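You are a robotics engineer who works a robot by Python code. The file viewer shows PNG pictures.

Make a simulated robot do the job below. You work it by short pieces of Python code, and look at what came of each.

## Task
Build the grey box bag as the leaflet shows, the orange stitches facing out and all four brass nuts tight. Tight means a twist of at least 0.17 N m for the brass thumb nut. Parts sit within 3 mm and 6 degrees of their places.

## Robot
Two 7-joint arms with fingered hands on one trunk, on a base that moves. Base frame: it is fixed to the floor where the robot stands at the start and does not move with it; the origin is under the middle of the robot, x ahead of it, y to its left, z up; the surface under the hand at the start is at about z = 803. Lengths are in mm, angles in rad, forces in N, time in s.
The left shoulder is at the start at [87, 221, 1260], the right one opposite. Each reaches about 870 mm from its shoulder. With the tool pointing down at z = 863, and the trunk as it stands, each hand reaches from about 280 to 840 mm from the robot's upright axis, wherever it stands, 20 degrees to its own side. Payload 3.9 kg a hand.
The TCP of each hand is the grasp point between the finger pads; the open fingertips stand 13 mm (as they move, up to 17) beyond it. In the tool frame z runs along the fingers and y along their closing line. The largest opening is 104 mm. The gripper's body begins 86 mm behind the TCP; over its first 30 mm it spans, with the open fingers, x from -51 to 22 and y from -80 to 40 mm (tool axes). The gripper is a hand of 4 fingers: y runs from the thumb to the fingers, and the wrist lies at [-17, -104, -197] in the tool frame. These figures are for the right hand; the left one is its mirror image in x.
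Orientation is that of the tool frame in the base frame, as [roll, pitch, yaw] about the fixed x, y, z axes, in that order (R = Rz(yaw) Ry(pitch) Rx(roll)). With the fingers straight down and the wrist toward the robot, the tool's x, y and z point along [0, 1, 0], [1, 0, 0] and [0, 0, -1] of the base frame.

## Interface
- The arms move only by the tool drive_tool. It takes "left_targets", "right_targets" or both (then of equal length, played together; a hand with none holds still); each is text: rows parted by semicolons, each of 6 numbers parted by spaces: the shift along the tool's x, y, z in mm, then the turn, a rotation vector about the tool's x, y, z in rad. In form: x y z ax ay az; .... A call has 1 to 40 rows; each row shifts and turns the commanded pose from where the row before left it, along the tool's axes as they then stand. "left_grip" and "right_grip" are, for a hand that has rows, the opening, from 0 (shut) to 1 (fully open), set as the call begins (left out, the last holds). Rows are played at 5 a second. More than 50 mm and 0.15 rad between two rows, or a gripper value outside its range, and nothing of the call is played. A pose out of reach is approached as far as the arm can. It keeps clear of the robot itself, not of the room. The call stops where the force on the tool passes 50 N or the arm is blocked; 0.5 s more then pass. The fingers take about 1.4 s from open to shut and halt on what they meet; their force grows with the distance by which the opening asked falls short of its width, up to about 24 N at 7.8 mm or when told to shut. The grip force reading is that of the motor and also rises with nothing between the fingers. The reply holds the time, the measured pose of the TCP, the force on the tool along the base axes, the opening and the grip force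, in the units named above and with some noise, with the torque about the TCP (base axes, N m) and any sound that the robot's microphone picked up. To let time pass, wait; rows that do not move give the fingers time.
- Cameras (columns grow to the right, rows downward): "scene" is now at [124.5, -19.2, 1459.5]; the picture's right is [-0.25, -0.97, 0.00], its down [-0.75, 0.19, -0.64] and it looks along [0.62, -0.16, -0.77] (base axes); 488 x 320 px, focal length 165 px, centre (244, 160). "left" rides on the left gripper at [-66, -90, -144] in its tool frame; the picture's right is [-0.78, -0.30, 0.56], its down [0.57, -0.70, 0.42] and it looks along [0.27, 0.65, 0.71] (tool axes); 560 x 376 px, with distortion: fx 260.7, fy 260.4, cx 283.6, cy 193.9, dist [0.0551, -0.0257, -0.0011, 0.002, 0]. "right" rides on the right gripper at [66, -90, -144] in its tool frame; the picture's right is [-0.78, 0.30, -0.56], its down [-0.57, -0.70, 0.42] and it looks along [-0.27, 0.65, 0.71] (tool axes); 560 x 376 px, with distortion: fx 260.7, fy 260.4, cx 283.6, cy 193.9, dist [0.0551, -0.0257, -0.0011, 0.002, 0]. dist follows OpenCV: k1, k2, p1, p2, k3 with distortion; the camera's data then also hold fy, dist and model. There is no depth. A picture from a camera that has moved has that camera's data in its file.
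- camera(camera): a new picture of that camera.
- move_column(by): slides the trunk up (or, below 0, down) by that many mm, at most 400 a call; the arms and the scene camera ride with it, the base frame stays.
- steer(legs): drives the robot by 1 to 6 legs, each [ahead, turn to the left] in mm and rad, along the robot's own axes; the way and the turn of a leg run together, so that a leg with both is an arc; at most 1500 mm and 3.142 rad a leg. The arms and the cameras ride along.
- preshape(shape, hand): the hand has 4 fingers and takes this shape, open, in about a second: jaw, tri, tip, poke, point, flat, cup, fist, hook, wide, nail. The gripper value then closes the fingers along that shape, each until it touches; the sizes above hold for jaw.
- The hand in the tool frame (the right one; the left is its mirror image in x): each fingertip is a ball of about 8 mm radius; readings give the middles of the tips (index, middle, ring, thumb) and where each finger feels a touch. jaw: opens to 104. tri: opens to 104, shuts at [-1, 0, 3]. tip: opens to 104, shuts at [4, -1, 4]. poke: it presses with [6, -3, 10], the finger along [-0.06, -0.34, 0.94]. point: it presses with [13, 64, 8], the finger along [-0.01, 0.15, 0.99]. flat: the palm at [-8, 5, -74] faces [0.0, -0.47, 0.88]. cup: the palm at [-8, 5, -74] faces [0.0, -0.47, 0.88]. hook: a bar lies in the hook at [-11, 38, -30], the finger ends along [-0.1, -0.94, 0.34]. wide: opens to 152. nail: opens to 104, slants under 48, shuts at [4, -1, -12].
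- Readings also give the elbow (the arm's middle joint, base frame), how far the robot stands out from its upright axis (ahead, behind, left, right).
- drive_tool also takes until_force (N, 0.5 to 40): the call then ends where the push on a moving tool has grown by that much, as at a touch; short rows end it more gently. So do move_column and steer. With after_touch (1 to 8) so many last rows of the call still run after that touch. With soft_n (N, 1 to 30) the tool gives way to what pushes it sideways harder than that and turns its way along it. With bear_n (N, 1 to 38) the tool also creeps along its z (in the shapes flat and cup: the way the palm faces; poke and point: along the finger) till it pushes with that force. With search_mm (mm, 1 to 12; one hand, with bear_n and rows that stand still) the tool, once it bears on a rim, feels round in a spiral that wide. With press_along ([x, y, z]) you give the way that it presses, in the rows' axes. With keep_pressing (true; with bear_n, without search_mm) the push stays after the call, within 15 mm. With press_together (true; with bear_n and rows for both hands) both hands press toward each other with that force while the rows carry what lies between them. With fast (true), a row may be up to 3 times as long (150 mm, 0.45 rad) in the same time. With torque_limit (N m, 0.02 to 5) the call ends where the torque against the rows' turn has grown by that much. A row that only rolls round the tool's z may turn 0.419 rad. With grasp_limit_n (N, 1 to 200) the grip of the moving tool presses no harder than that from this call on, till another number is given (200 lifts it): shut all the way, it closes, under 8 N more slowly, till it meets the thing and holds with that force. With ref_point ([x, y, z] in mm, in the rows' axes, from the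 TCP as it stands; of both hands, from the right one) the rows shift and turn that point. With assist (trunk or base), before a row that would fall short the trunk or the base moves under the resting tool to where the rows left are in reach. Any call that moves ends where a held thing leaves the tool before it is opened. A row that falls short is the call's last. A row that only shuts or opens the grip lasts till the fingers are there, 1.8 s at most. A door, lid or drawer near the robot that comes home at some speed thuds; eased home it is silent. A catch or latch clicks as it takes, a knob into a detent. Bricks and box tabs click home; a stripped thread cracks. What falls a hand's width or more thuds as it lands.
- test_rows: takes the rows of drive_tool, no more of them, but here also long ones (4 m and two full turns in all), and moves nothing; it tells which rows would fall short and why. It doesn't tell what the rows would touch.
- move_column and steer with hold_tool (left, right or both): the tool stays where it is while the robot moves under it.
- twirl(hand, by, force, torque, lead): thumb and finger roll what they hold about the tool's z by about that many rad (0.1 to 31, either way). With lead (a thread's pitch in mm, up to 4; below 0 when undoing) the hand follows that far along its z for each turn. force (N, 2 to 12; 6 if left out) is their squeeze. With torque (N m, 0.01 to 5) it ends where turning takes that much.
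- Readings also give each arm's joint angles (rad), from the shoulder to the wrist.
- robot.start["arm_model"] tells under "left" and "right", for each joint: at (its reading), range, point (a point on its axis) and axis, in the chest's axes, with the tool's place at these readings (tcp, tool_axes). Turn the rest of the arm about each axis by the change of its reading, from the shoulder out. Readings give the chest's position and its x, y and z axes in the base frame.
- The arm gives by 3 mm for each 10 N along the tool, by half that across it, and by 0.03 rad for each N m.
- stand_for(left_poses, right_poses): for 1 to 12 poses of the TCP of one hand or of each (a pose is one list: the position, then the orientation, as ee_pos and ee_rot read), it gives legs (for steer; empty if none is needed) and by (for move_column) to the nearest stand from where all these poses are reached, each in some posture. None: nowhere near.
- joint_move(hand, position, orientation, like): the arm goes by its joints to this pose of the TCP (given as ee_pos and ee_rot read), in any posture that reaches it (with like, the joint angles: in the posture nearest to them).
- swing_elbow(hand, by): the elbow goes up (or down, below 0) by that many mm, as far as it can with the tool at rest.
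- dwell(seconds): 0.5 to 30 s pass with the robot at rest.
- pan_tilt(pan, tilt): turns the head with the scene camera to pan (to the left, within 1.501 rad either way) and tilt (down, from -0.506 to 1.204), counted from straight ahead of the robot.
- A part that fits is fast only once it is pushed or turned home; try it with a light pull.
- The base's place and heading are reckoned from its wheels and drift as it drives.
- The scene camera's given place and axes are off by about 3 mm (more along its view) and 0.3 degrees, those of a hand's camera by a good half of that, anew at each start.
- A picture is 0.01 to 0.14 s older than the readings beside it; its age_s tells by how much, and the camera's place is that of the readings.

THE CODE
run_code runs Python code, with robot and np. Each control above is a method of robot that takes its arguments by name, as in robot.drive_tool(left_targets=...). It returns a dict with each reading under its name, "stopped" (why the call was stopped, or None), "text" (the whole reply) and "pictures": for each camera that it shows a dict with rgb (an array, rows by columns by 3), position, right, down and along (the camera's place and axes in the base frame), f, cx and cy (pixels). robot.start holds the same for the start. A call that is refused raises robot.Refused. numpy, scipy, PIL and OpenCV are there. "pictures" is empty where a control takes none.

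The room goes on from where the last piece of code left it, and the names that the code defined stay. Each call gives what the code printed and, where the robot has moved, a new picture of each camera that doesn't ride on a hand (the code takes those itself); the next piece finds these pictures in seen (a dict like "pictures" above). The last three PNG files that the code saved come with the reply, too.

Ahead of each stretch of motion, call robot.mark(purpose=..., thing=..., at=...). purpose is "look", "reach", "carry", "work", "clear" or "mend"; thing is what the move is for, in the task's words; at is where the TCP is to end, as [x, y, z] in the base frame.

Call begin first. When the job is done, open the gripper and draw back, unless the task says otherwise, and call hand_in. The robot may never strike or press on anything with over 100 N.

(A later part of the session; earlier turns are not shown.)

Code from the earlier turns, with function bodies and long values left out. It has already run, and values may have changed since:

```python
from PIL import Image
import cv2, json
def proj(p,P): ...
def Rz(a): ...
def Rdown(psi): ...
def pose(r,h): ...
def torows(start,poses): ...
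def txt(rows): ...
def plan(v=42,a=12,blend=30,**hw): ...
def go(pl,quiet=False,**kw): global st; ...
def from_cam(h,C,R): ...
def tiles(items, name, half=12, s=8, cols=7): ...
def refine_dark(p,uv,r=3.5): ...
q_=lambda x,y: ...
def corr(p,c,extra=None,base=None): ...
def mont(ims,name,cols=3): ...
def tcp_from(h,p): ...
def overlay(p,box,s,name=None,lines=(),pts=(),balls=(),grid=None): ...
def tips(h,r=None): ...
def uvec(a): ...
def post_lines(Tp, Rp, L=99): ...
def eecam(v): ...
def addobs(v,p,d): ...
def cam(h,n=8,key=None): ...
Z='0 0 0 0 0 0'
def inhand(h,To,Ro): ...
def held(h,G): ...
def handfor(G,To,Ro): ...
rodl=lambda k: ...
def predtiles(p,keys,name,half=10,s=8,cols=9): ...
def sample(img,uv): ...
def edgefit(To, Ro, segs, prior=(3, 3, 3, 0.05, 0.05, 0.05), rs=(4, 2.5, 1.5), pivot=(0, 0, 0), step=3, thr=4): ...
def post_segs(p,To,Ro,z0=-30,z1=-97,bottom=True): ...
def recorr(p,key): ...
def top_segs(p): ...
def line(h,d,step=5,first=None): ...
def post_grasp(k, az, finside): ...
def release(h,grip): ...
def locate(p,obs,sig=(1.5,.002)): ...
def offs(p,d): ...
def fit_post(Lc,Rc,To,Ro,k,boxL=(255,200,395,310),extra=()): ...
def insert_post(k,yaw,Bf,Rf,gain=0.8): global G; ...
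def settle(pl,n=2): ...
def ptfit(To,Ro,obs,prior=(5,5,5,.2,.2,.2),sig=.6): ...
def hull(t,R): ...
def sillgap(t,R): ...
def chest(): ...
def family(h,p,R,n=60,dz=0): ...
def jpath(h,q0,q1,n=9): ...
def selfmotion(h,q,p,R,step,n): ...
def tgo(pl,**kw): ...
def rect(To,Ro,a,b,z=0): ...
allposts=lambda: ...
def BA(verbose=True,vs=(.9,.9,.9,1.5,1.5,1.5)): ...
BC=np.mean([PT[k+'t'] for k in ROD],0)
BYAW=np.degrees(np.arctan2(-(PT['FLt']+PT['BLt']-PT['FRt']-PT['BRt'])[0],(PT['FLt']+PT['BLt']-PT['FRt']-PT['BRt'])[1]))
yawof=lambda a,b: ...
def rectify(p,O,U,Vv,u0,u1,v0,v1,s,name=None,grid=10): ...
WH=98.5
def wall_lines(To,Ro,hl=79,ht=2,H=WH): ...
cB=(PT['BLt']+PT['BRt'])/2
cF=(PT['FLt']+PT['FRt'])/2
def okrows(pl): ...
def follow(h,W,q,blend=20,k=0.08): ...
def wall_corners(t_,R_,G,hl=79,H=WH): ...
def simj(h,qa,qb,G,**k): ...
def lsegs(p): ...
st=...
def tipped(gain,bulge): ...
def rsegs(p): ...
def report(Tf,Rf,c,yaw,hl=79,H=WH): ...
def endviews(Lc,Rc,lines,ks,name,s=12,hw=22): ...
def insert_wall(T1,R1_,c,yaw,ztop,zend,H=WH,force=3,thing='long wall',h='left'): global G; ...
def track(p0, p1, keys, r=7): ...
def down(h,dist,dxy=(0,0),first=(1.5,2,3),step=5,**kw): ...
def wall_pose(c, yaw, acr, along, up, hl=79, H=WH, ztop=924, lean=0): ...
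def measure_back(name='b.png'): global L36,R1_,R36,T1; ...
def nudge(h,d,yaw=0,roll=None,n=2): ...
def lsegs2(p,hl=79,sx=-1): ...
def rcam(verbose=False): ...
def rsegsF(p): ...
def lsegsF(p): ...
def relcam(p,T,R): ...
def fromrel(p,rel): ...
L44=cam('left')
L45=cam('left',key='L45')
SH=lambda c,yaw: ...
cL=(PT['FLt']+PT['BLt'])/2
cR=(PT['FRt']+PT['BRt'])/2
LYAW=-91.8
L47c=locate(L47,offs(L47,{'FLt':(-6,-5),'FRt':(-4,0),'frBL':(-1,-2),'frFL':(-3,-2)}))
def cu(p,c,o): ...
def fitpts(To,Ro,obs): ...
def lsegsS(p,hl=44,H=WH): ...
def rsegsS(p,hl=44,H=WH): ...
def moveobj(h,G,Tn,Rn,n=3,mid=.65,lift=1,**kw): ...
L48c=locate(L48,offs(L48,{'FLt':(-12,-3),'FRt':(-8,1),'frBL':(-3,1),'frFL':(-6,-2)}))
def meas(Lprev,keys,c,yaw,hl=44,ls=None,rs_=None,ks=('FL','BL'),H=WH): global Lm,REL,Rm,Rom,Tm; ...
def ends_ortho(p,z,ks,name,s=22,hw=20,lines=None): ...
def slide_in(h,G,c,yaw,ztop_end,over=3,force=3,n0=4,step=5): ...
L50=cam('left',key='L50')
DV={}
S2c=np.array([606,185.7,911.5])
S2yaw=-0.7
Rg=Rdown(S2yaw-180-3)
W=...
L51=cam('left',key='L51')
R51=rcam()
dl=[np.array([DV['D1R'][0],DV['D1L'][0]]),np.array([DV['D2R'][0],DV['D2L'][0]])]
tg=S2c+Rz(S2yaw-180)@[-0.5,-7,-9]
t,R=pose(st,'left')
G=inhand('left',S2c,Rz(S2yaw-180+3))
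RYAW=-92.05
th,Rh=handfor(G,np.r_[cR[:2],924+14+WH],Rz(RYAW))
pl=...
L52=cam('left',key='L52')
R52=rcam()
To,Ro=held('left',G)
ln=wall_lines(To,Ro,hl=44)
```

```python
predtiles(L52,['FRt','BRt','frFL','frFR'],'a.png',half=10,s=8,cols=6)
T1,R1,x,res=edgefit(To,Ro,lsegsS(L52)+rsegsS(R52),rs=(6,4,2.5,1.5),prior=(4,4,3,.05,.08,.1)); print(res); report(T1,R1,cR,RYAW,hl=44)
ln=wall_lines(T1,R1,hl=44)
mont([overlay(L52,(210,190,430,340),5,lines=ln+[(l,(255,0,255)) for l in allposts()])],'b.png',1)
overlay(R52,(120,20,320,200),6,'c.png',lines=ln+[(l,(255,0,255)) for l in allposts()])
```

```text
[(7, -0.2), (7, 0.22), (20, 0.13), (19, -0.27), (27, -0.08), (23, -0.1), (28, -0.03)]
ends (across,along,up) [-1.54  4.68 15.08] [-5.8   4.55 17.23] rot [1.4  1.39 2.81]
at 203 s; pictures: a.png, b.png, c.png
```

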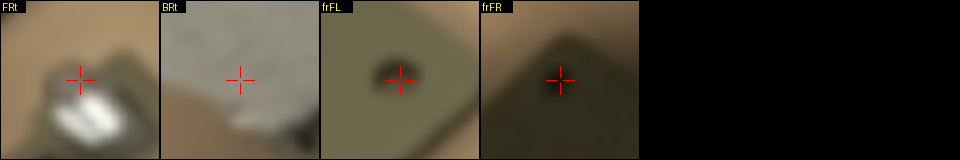

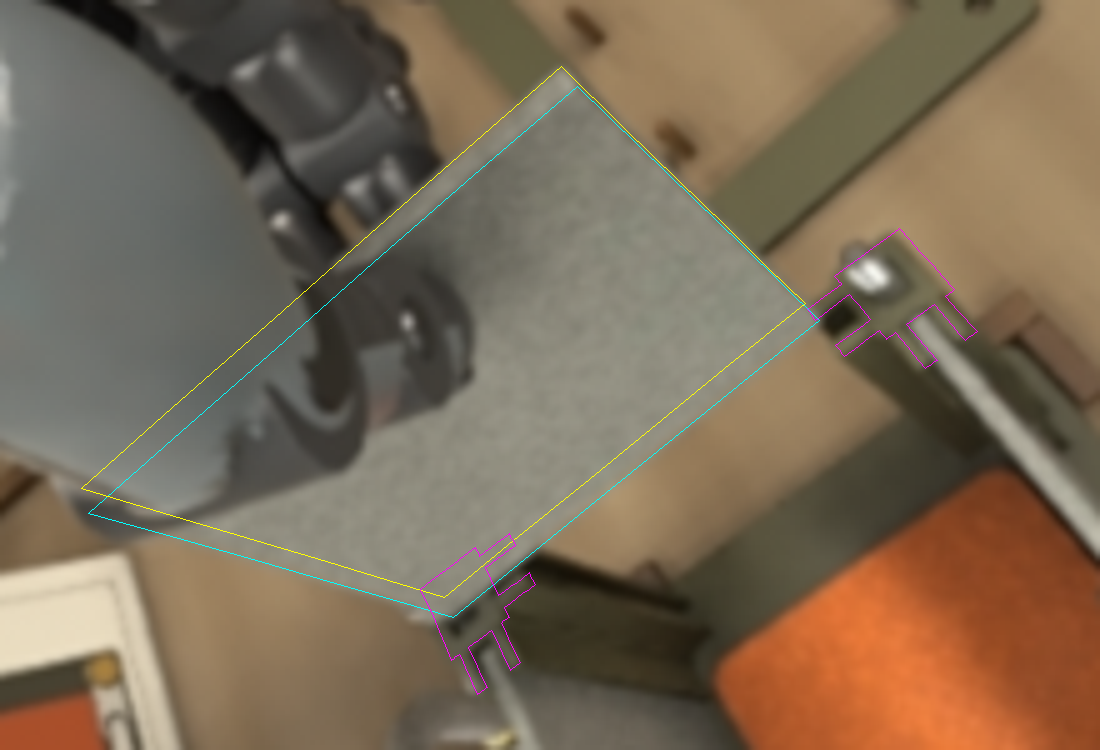

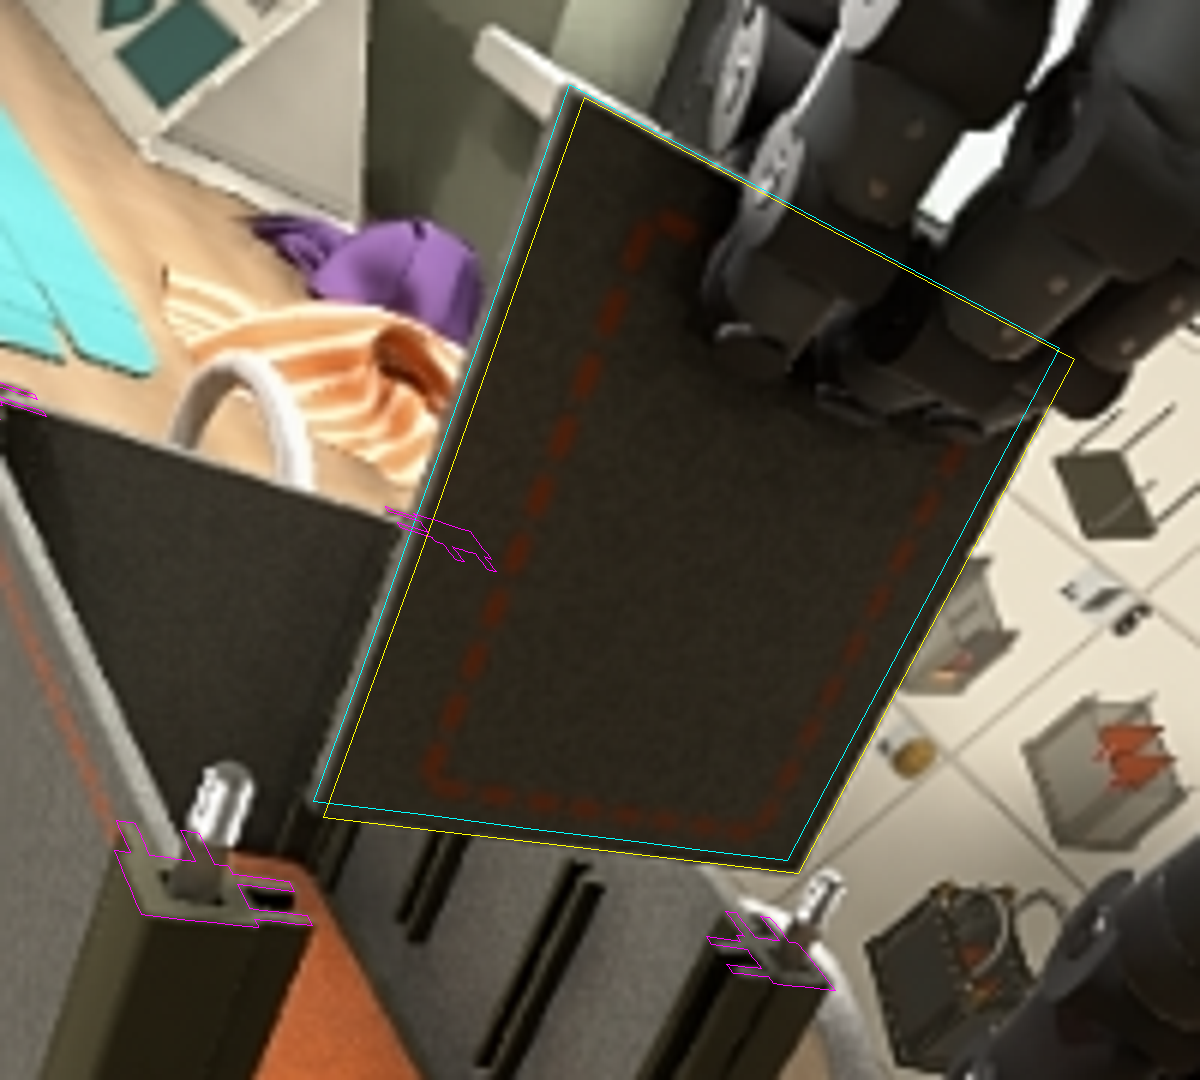

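```python
L52c=locate(L52,offs(L52,{'FRt':(-12,1),'frFL':(-3,1),'frFR':(-2,0)}))
T1,R1,x,res=edgefit(T1,R1,lsegsS(L52c)+rsegsS(R52),rs=(2,1.5,1.2)); report(T1,R1,cR,RYAW,hl=44)
G=inhand('left',T1,R1); REL=relcam(L52c,T1,R1)
moveobj('left',G,np.r_[cR[:2],924+4+WH],Rz(RYAW),until_force=3)
meas(L52c,['FRt','frFL','frFR'],cR,RYAW,ks=None)
endviews(Lm,Rm,wall_lines(Tm,Rom,hl=44)+[(l,(255,0,255)) for l in allposts()],('FR','BR'),'a.png')
```

```text
locate [-0.95  0.53 -0.41 -0.43 -0.18  0.92] [0.31 0.27 0.14]
ends (across,along,up) [-2.62  3.6  15.01] [-5.55  3.53 16.69] rot [1.09 1.54 1.94]
t 204.2 stopped None
left [ 575.1 -263.9 1018. ] [3.104, 0.02, -0.178] F [ 0.   0.1 -1.7] M [0.0, -0.01, -0.03] w 1.6 g 15.9
left joints allow a turn about the tool's z of: [0.873, -0.349]
left_mean force [0.05, 0.14, -0.4]
left_touch [[-8.7, 1.9, 3.4], [9.6, -0.7, 3.2], [28.7, -3.0, -0.1], [0.8, -3.2, 2.4]]
tracked ['frBL', 'lfTR']
locate [ 0.19 -0.21 -0.22 -0.08  0.16 -0.14] [0.07 0.11]
tracked ['FRt', 'frFL', 'frFR']
locate [-0.8  -0.19 -0.36  0.5  -0.43  0.06] [0.25 0.4  0.08]
ends (across,along,up) [2.9  0.34 2.28] [2.63 0.34 2.18] rot [-0.07 -0.08  0.18]
[(7, -0.33), (7, 0.14), (17, 0.23), (19, -0.41), (27, -0.08), (23, -0.11), (26, 0.43), (30, -0.25)]
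ends (across,along,up) [2.47 0.38 3.23] [1.89 0.38 3.37] rot [ 0.09 -0.21  0.38]
at 204 s; pictures: scene, a.png
```

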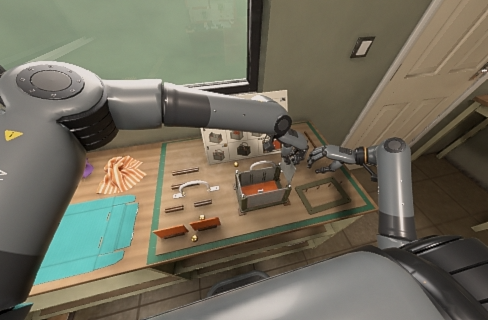

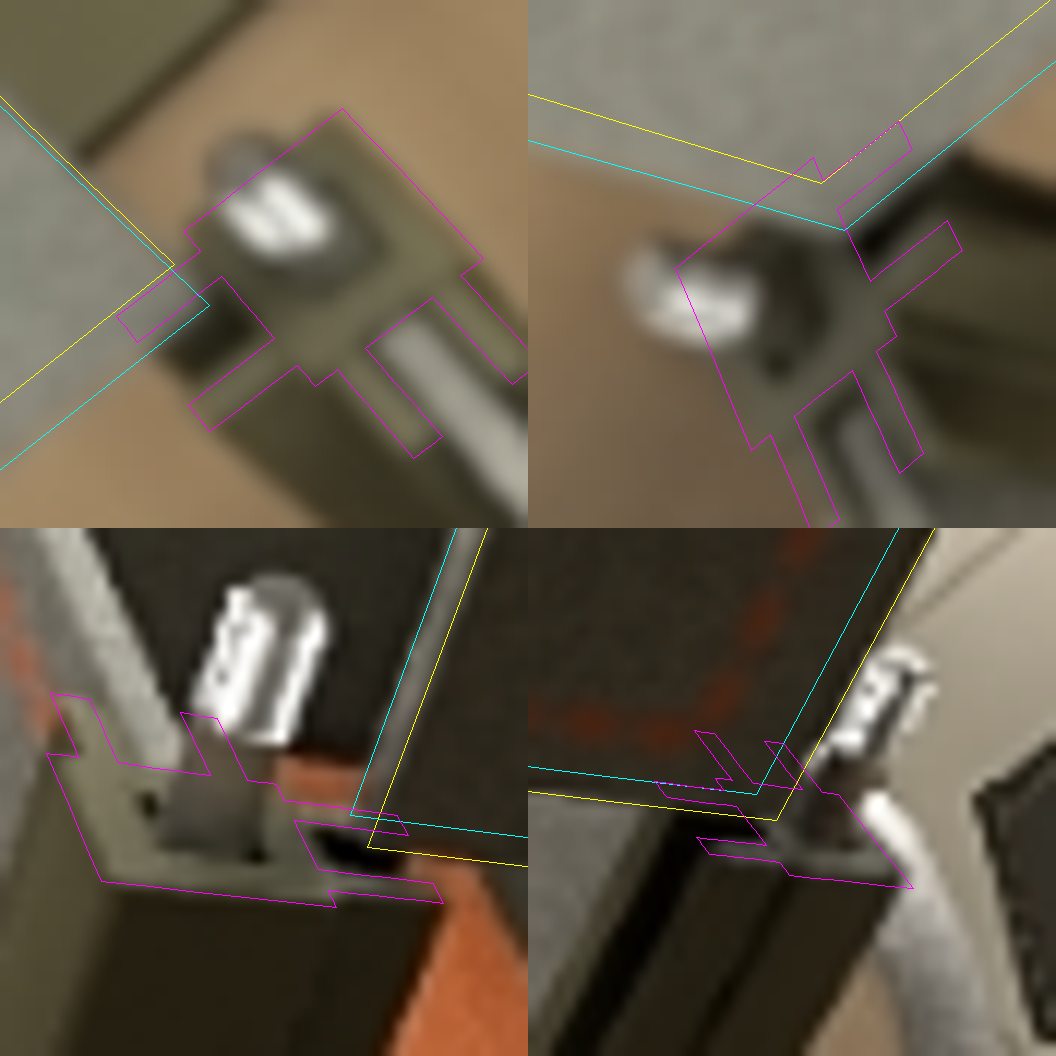

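```python
G=inhand('left',Tm,Rom); REL=relcam(Lm,Tm,Rom)
moveobj('left',G,np.r_[cR[:2],924+2.0+WH]+Rz(RYAW)@[0,.2,0],Rz(RYAW),n=2)
meas(Lm,['FRt','frFL','frFR'],cR,RYAW,ks=None)
endviews(Lm,Rm,wall_lines(Tm,Rom,hl=44)+[(l,(255,0,255)) for l in allposts()],('FR','BR'),'a.png')
```

```text
t 205.0 stopped None
left [ 575.  -261.5 1016.6] [3.104, 0.019, -0.187] F [0.1 0.3 0. ] M [0.01, 0.03, 0.03] w 1.2 g 15.5
left joints allow a turn about the tool's z of: [0.873, -0.349]
left_mean force [-0.09, 0.07, -0.79]
left_touch [[-9.0, 2.6, 3.0], [10.1, -1.3, 3.5], [29.0, -2.6, 0.5], [0.9, -2.7, 1.2]]
tracked ['frBL', 'lfTR']
locate [ 0.15 -0.15 -0.27 -0.09  0.21 -0.07] [0.06 0.11]
tracked ['FRt', 'frFL', 'frFR']
locate [-1.17  0.11  0.01  0.68  0.89 -0.47] [0.1  0.29 0.17]
ends (across,along,up) [-0.55 -0.45  2.13] [-0.3  -0.45  2.24] rot [ 0.07 -0.21 -0.16]
[(7, -0.32), (7, 0.05), (18, 0.07), (16, -0.7), (26, -0.08), (24, -0.16), (27, 0.31), (29, -0.29)]
ends (across,along,up) [-0.88 -0.99  1.89] [-0.52 -0.99  1.3 ] rot [-0.39  0.11 -0.24]
at 205 s; pictures: scene, a.png
```

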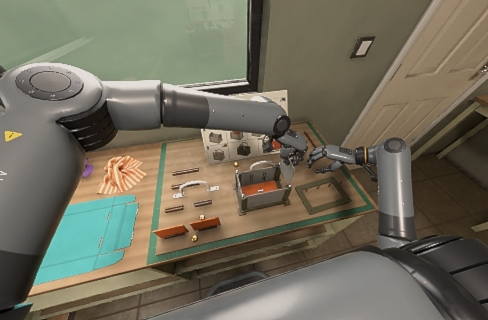

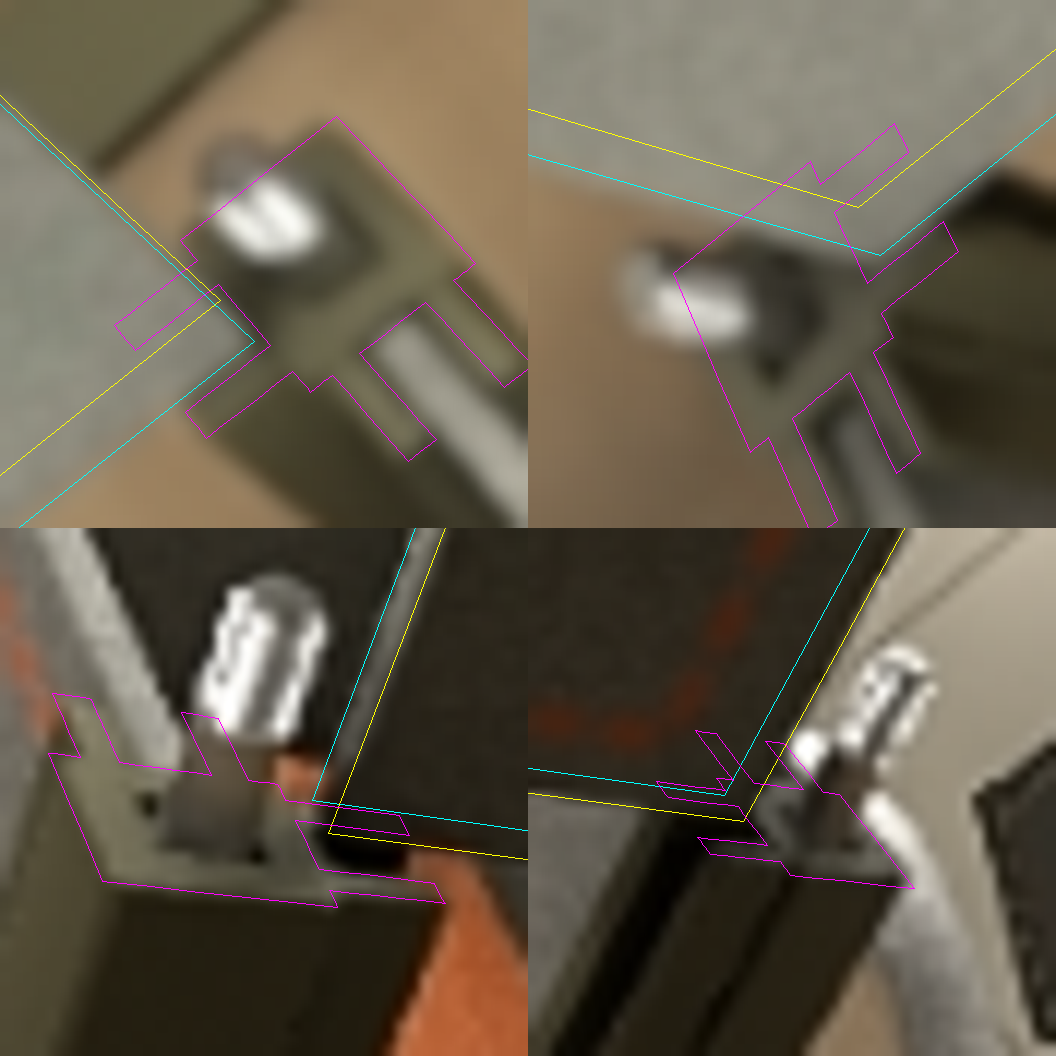

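```python
REL=relcam(Lm,Tm,Rom)
t,R=pose(st,'left'); d=Rz(RYAW)@np.array([0.6,1.0,0])
P=[(t+d-[0,0,z],R) for z in (0,0,1.2,2.6,4.2)]
go(settle({'left_targets':txt(torows((t,R),P))},1),until_force=2)
meas(Lm,['FRt','frFL','frFR'],cR,RYAW,ks=('FR','BR'))
```

```text
t 206.4 stopped None
left [ 576.2 -261.4 1013.2] [3.104, 0.019, -0.187] F [ 1.1  0.5 -0.2] M [0.03, -0.04, 0.03] w 1.2 g 15.8
left joints allow a turn about the tool's z of: [0.873, -0.349]
left_touch [[-8.0, 1.4, 3.0], [9.5, -1.0, 4.9], [29.1, -2.6, 0.0], [1.3, -2.8, 2.3]]
tracked ['frBL', 'lfTR']
locate [ 0.21 -0.05 -0.3  -0.07  0.25 -0.03] [0.06 0.14]
tracked ['FRt', 'frFL', 'frFR']
locate [-0.85 -0.19  0.21  0.42  0.51 -0.14] [0.1  0.25 0.16]
ends (across,along,up) [-0.68  0.66 -1.28] [-0.35  0.66 -1.84] rot [-0.37  0.09 -0.22]
[(7, -0.14), (7, 0.09), (20, -0.16), (3, 0.1), (26, -0.01), (21, 0.06), (26, 0.01), (28, -0.08)]
ends (across,along,up) [-0.25  0.7  -2.31] [ 0.68  0.69 -2.22] rot [ 0.06  0.32 -0.6 ]
at 206 s; pictures: scene, b.png
```

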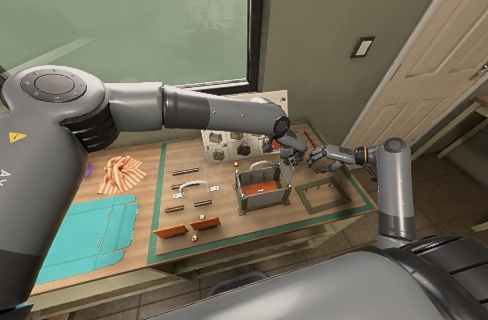

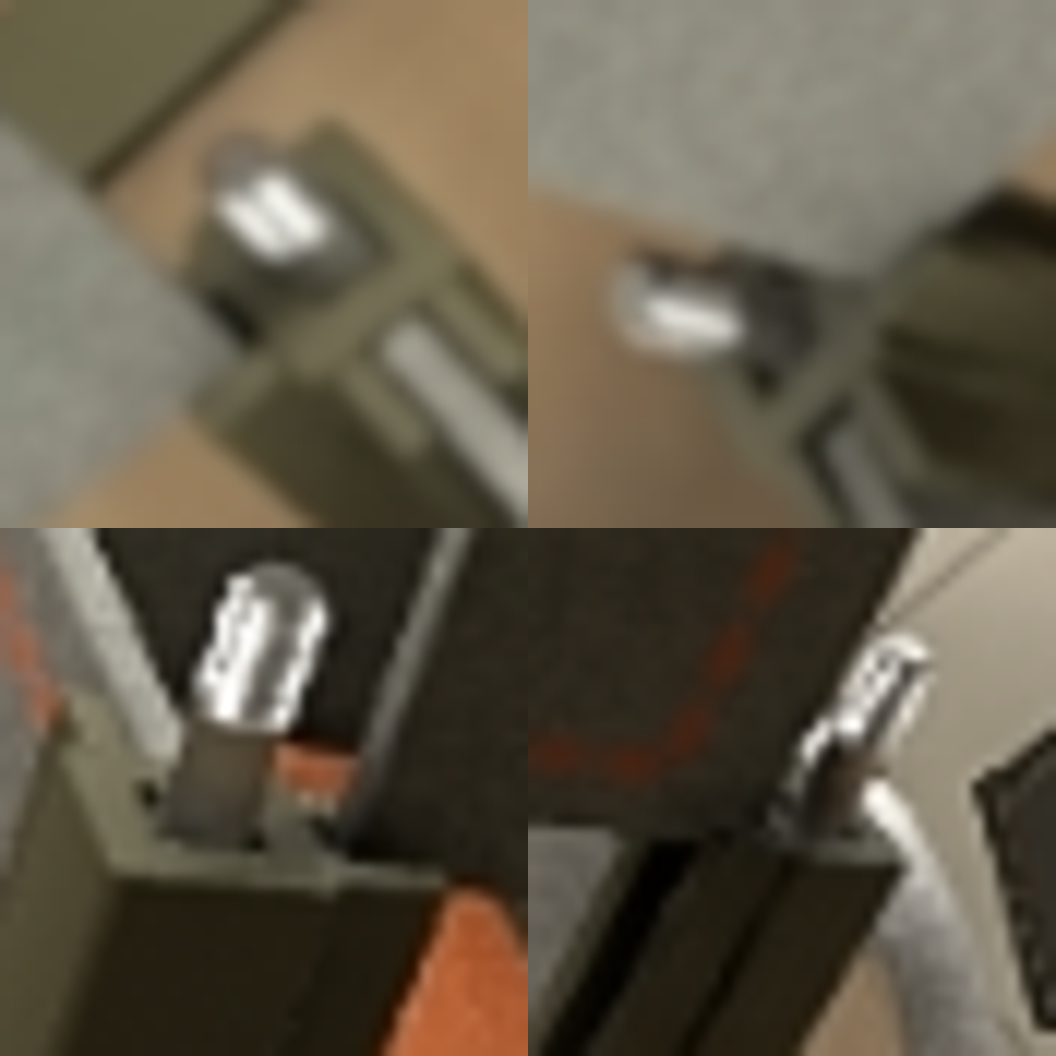

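```python
G=inhand('left',Tm,Rom)
down('left',100,dxy=(-0.3,0),first=(3,4,5),until_force=3)
L53=cam('left',key='L53'); R53=rcam()
ln=wall_lines(np.r_[cR[:2],824.5+WH],Rz(RYAW),hl=44)
overlay(R53,(60,40,320,280),4,'a.png',lines=ln)
overlay(L53,(0,0,560,376),2.5,'b.png',lines=ln)
```

```text
t 211.4 stopped stopped in row 21 (left hand): the force on the tool changed by as much as was asked; the commanded pose now lies on the row's line, as far along as the tool got
left [ 575.3 -261.3  915.2] [3.106, 0.018, -0.188] F [-0.4 -0.5  0.6] M [0.0, 0.03, 0.01] w 1.4 g 15.9
left joints allow a turn about the tool's z of: [0.698, -0.175]
stopped in row 21 (left hand): the force on the tool changed by as much as was asked; the commanded pose now lies on the row's line, as far along as the tool got
left_touch [[-6.3, 1.6, 3.3], [10.0, -0.6, 3.3], [28.6, -4.4, -1.6], [1.2, -2.6, 2.7]]
tracked ['frBL', 'lfTL', 'lfTR']
locate [ 0.23 -0.11 -0.37 -0.04  0.33 -0.17] [0.04 0.12 0.17]
at 211 s; pictures: scene, a.png, b.png
```

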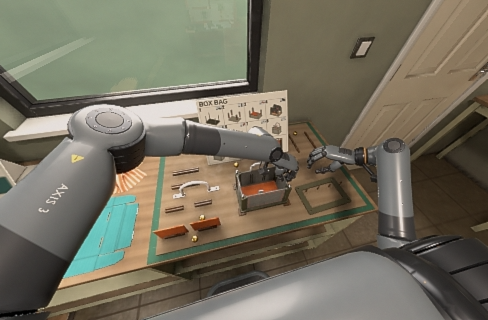

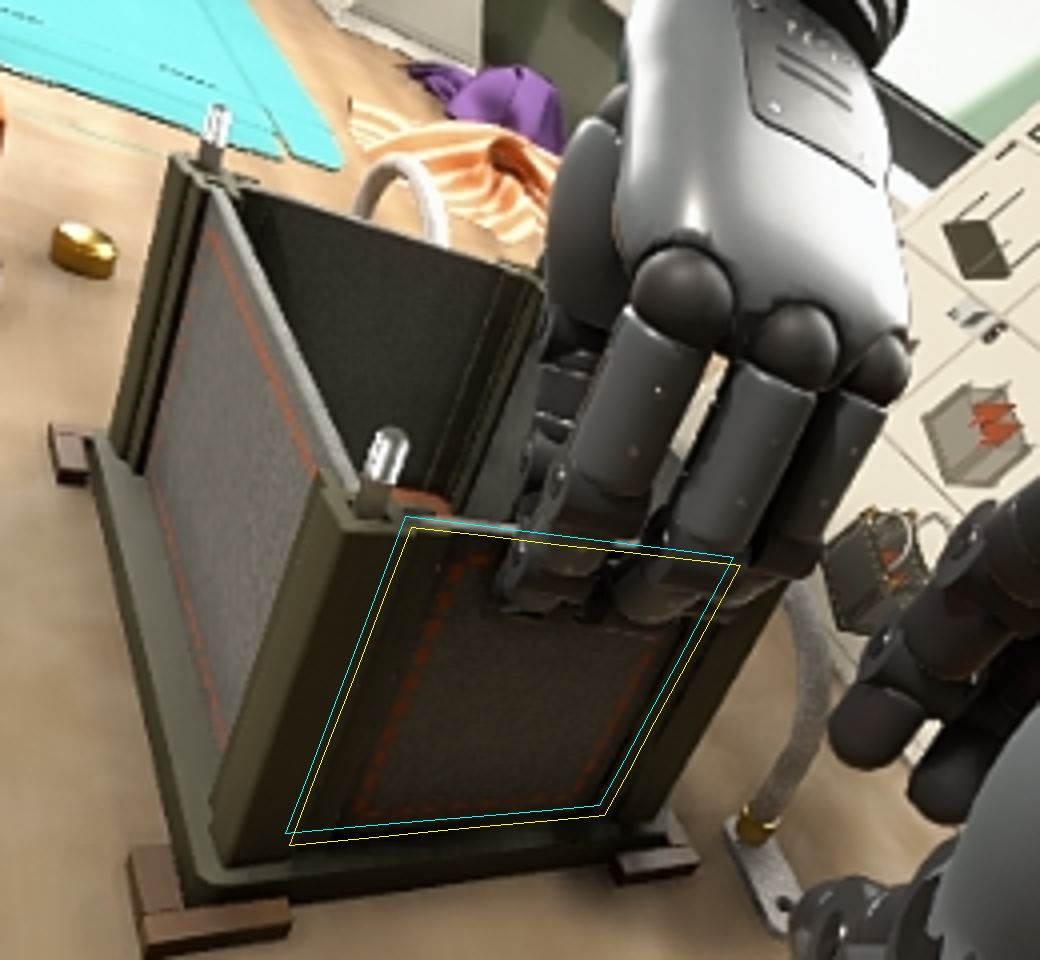

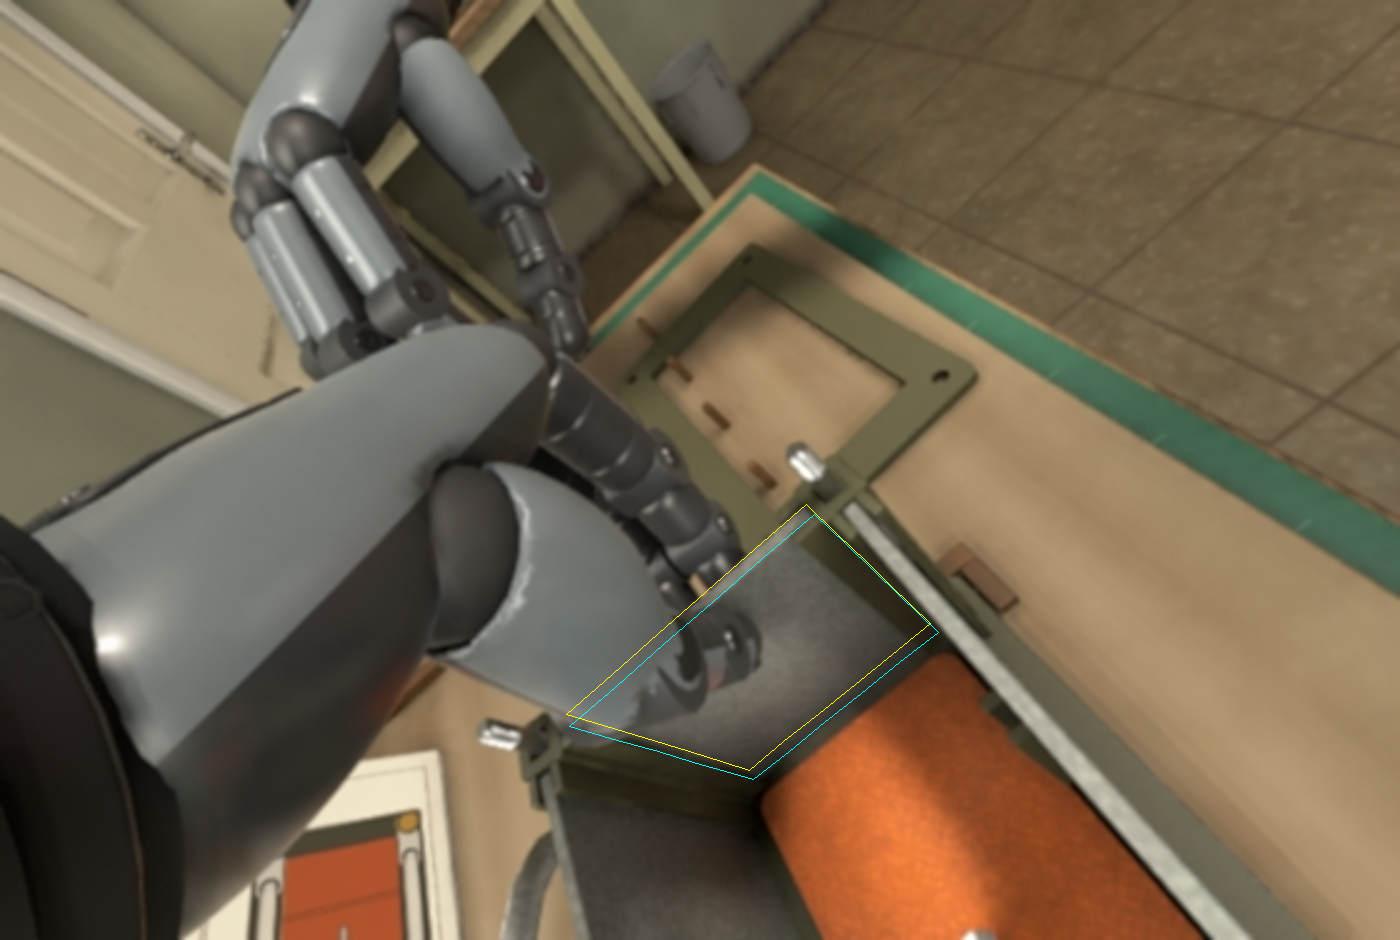

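```python
def ribs(c,yaw,sgn,ys=(-27,27),zt=903.5,zb=840,d=5,w=2.75,t=2.):
    out=[]
    for y in ys:
        for s in (-1,1):
            x0=sgn*2; x1=sgn*(2+d); ya=y+s*w; yb=y+s*(w+t)
            P=np.array([[x0,ya,zt],[x1,ya,zt],[x1,yb,zt],[x0,yb,zt],[x0,ya,zt]])
            out.append(np.r_[c[:2],0]+P@Rz(yaw).T)
    return out
rb=ribs(cB,BYAW,-1); rf=ribs(cF,BYAW,1)
def crop_at(p,P,hw=20,s=14,lines=None):
    u=proj(p,P)[0].astype(int); return overlay(p,(u[0]-hw,u[1]-hw,u[0]+hw,u[1]+hw),s,lines=lines)
pB=lambda y,z=903.5:np.r_[cB[:2],z]+Rz(BYAW)@[-4.5,y,0]
pF=lambda y,z=903.5:np.r_[cF[:2],z]+Rz(BYAW)@[4.5,y,0]
L44c=L44
mont([crop_at(R51,pB(-27),14,14,rb),crop_at(R51,pB(27),14,14,rb),crop_at(L44,pB(-27),14,14,rb),crop_at(L45,pB(27),14,14,rb),crop_at(L52c,pF(-27),14,14,rf),crop_at(L53,pF(-27),14,14,rf),crop_at(L47c,pF(27),14,14,rf),crop_at(L47c,pF(-27),14,14,rf),crop_at(L50,pF(27),14,14,rf)],'a.png',3)
```

```text
at 211 s; pictures: a.png
```

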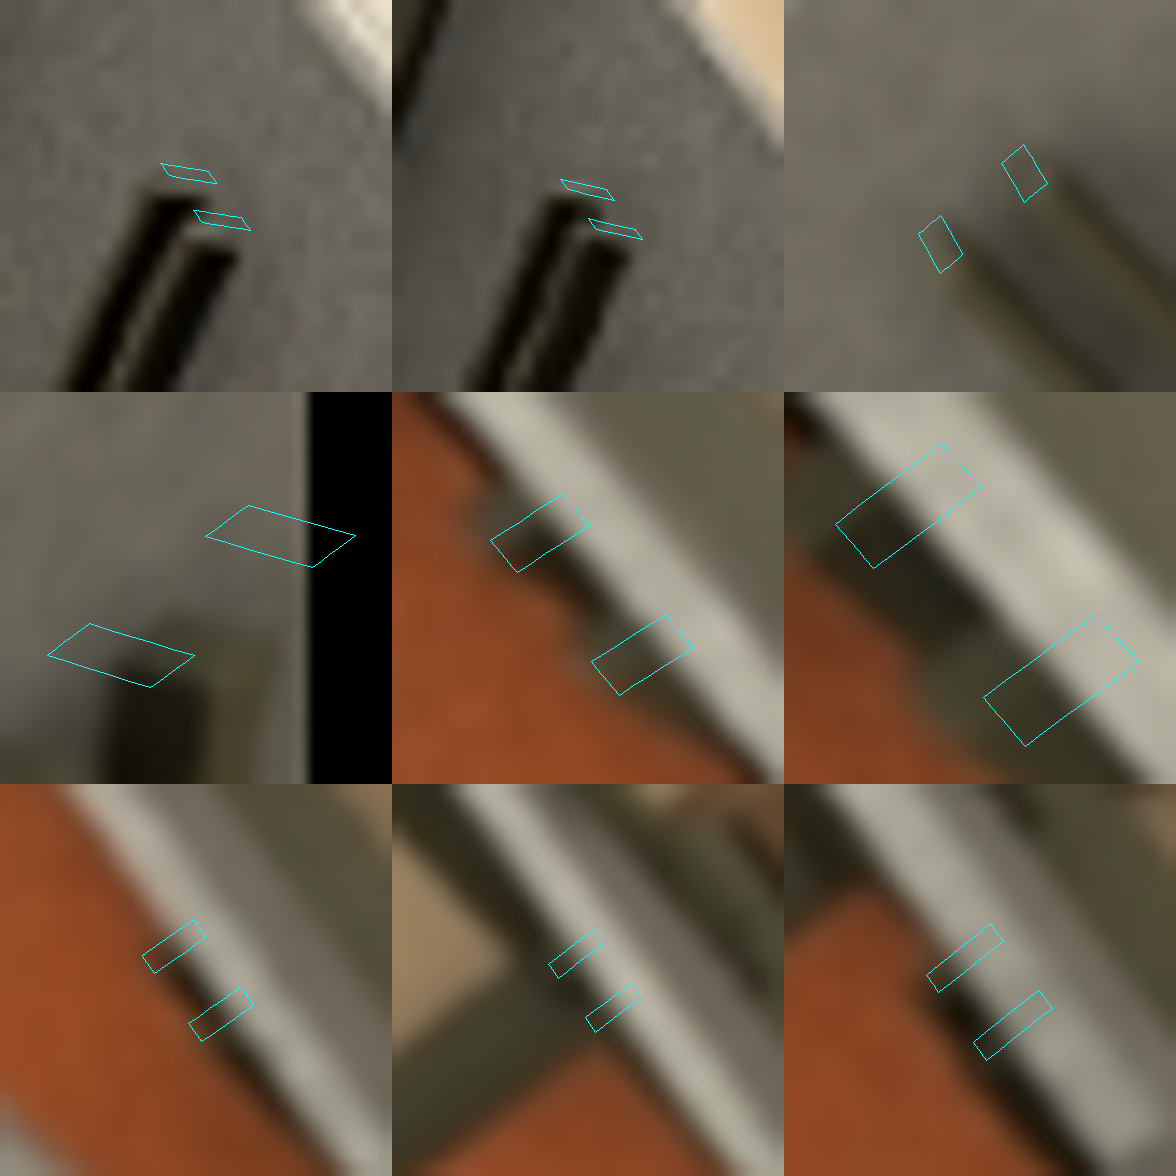

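```python
predtiles(L44,['FLt','FRt','BRt','h2R','frBL','lfTL','h1R'],'a.png',half=10,s=8,cols=7)
predtiles(L45,['BLt','h1R','S1R'],'b.png',half=10,s=8,cols=7)
predtiles(L53,['FRt','BRt','frFL','frFR'],'c.png',half=10,s=8,cols=7)
```

```text
at 211 s; pictures: a.png, b.png, c.png
```

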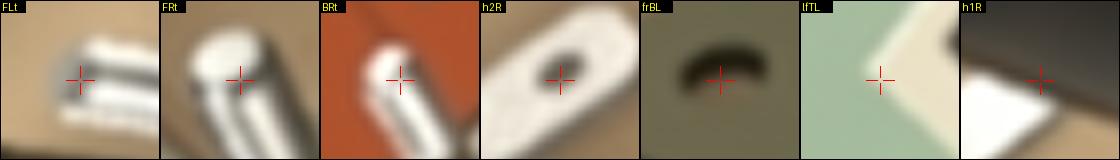

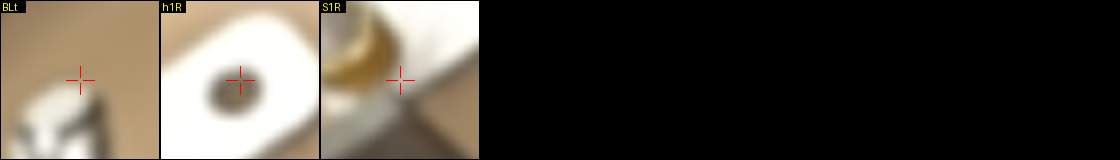

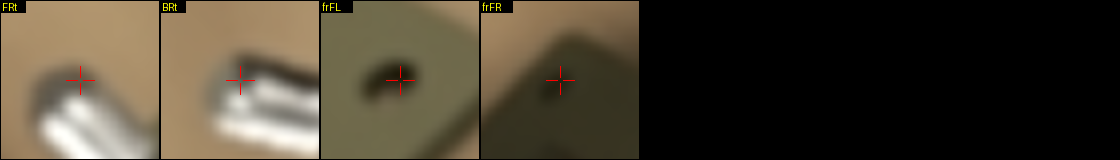

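```python
L44c=locate(L44,offs(L44,{'FLt':(-7,-1),'FRt':(-15,-22),'BRt':(-13,-18),'h2R':(1,-9),'frBL':(1,-6),'lfTL':(-16,-12)}))
L45c=locate(L45,offs(L45,{'BLt':(-23,30),'h1R':(-5,11),'S1R':(-6,17)}))
L53c=locate(L53,offs(L53,{'FRt':(-17,16),'BRt':(-9,11),'frFL':(-10,6),'frFR':(-7,6)}))
def plane_img(p,O,U,Vv,u0,u1,v0,v1,s,gu=5,gv=5,gain=1):
    us=u0+(np.arange(int((u1-u0)*s))+.5)/s; vs=v1-(np.arange(int((v1-v0)*s))+.5)/s
    VV,UU=np.meshgrid(vs,us,indexing='ij'); P=np.array(O,float)+UU[...,None]*np.array(U,float)+VV[...,None]*np.array(Vv,float)
    uv=(proj(p,P.reshape(-1,3))-.5).reshape(len(vs),len(us),2).astype(np.float32)
    a=cv2.remap(p['rgb'],uv[...,0],uv[...,1],cv2.INTER_CUBIC); a=np.clip(a.astype(float)*gain,0,255).astype(np.uint8)
    im=Image.fromarray(a); from PIL import ImageDraw; d=ImageDraw.Draw(im)
    for u in range(int(np.ceil(u0/gu))*gu,int(u1)+1,gu):
        d.text(((u-u0)*s-8,2),str(u),fill=(255,0,0))
        for v in range(int(np.ceil(v0/gv))*gv,int(v1)+1,gv):
            cx,cy=(u-u0)*s,(v1-v)*s; d.line([(cx-3,cy),(cx+3,cy)],fill=(0,255,255)); d.line([(cx,cy-3),(cx,cy+3)],fill=(0,255,255))
    for v in range(int(np.ceil(v0/gv))*gv,int(v1)+1,gv): d.text((2,(v1-v)*s-5),str(v),fill=(255,0,0))
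    return im
ex,ey=Rz(BYAW)[:,0],Rz(BYAW)[:,1]
O=np.r_[cB[:2],0]-7*ex
mont([plane_img(p,O,ey,[0,0,1],u-13,u+13,885,910,15,gain=1.8) for p,u in [(L44c,-27),(R51,-27),(L52c,-27),(L45c,27),(R51,27),(L53c,-27)]],'a.png',3)
```

```text
locate [ 0.09 -0.09 -1.62  0.81  1.38  0.31] [1.35 1.02 0.52 0.67 0.84 0.44]
locate [-0.15 -1.47  1.38  0.67 -0.54 -1.73] [0.34 0.14 0.31]
locate [-1.59  0.28  0.44  0.56 -0.61 -0.46] [0.17 0.11 0.2  0.07]
at 211 s; pictures: a.png
```

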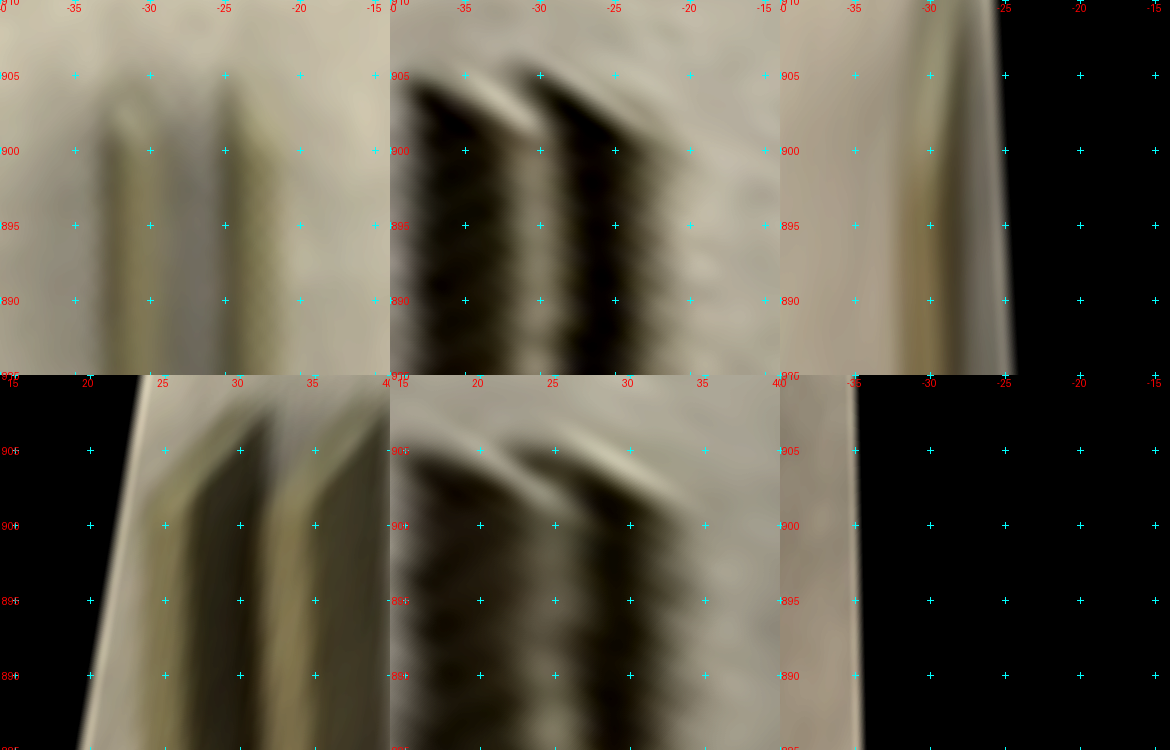

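```python
O=np.r_[BC[:2],901]
L50c=L50
mont([plane_img(p,O,ey,ex,u-13,u+13,-58,-38,15,gain=1.8) for p,u in [(L52c,-28),(L53c,-28),(Lm,-28),(L47c,28),(L48c,28),(L50,28)]],'a.png',3)
```

```text
at 211 s; pictures: a.png
```

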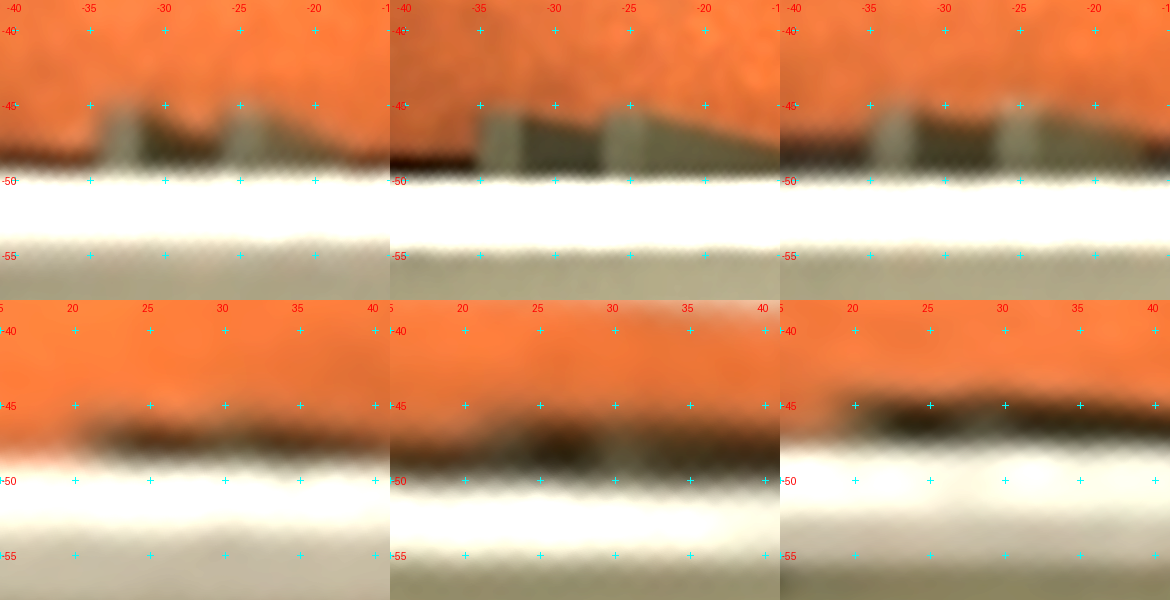

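```python
D1c=np.array([501.6,63.9,886.2]); D2c=np.array([505.8,182.1,886.2]); Dyaw=-1.0; DH=73.2
cDR=np.r_[BC[:2],0]+ey*-27.9; cDL=np.r_[BC[:2],0]+ey*27.8; DYAW=BYAW-90+1.5
t,R=pose(st,'left'); print(st['left_joints'] if 'left_joints' in st else [k for k in st])
for psi0 in (-3,-183):
    Rg=Rdown(psi0); W=[(t+[0,0,65],R)]
    for Dc,cD in ((D1c,cDR),(D2c,cDL)):
        tg=Dc+Rg@[-7,0,9]
        W=[(t+[0,0,65],R),(np.array([540,-80,1000.]),Rdown((psi0-100)/2)),(tg+[0,0,72],Rg),(tg,Rg),(tg+[0,0,100],Rg),(np.array([550,-60,1030.]),Rdown((psi0-100)/2)),(cD+[-7,0,1020],Rdown(-98)),(cD+[-7,0,891],Rdown(-98))]
        print(psi0,robot.test_rows(left_targets=txt(torows((t,R),W)))['text'][:400])
```

```text
['stopped', 'text', 'time', 'left_ee_pos', 'left_ee_rot', 'left_contact_force', 'left_moment', 'left_width', 'left_grasp_force', 'left_shape', 'left_fingertips', 'left_touch', 'left_joint angles', 'left_elbow', 'right_ee_pos', 'right_ee_rot', 'right_contact_force', 'right_moment', 'right_width', 'right_grasp_force', 'right_shape', 'right_fingertips', 'right_joint angles', 'right_elbow', "left joints allow a turn about the tool's z of", 'trunk travel left (down, up)', 'robot x, y, heading', 'stands out', 'chest position', 'chest axes', 'head pan, tilt', 'stopped in row 21 (left hand)', 'pictures']
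-3 left hand would fall short: row 5 (row 5: the arm would meet the robot's body; short by 15.0 mm and 0.0 rad; another posture of the arm reaches the last pose; with assist the robot looks for a place from which the rows are in reach)
left fingertips at the last pose, as now bent (base frame): [[569.0, -207.0, 889.0], [587.0, -208.0, 889.0], [606.0, -207.0, 892.0], [578.0, -192.0, 890.0]]
-3 left hand would fall short: row 3, 4, 5, 6 (row 3: the arm would meet the robot's body; short by 114.0 mm and 0.367 rad; another posture of the arm reaches the last pose; with assist the robot looks for a place from which the rows are in reach)
left fingertips at the last pose, as now bent (base frame): [[571.0, -152.0, 889.0], [589.0, -152.0, 889.0], [608.0, -152.0, 892.0], [580.0, -137.0, 890.0]
-183 every row is in reach
left fingertips at the last pose, as now bent (base frame): [[569.0, -207.0, 889.0], [587.0, -208.0, 889.0], [606.0, -207.0, 892.0], [578.0, -192.0, 890.0]]
-183 every row is in reach
left fingertips at the last pose, as now bent (base frame): [[571.0, -152.0, 889.0], [589.0, -152.0, 889.0], [608.0, -152.0, 892.0], [580.0, -137.0, 890.0]]
at 211 s; pictures: scene
```

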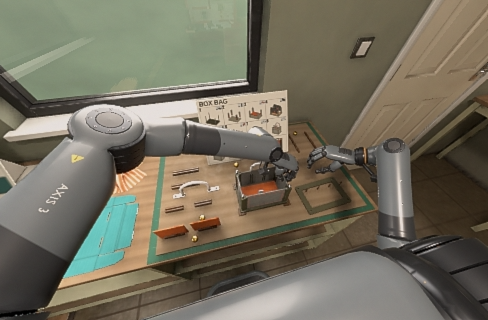

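```python
robot.mark(purpose='clear',thing='second short wall',at=[575,-261,980])
release('left',0.25)
t,R=pose(st,'left')
Rg=Rdown(Dyaw-180-3); tg=D1c+Rz(Dyaw-180)@[-0.5,-7,-9]
robot.mark(purpose='reach',thing='orange divider',at=tg.tolist())
pl=settle(plan(left=[(t+[0,0,68],R),(np.array([545,-80,995.]),Rdown(-140)),(tg+[0,0,85],Rg),(tg+[0,0,30],Rg)],blend=25),3)
tgo(pl)
L54=cam('left',key='L54'); R54=rcam()
DL=lambda c,R_:wall_lines(c,R_,hl=49,H=DH)
ln=DL(D1c,Rz(Dyaw))+DL(D2c,Rz(Dyaw))
overlay(L54,(0,0,560,376),2.5,'a.png',lines=ln)
overlay(R54,(0,0,320,280),4,'b.png',lines=ln)
```

```text
t 217.5 stopped None
left [502.7  70.4 909.2] [-3.141, 0.0, -1.641] F [-0.7 -0.2 -0.1] M [0.01, -0.01, -0.03] w 27.6 g 0.1
left joints allow a turn about the tool's z of: [1.92, -1.571]
left_mean force [-0.06, -0.16, -0.27]
tracked ['frBL', 'lfTL', 'lfTR']
locate [ 0.45 -0.31  0.41 -0.15 -0.5  -0.26] [0.14 0.1  0.16]
at 217 s; pictures: scene, a.png, b.png
```

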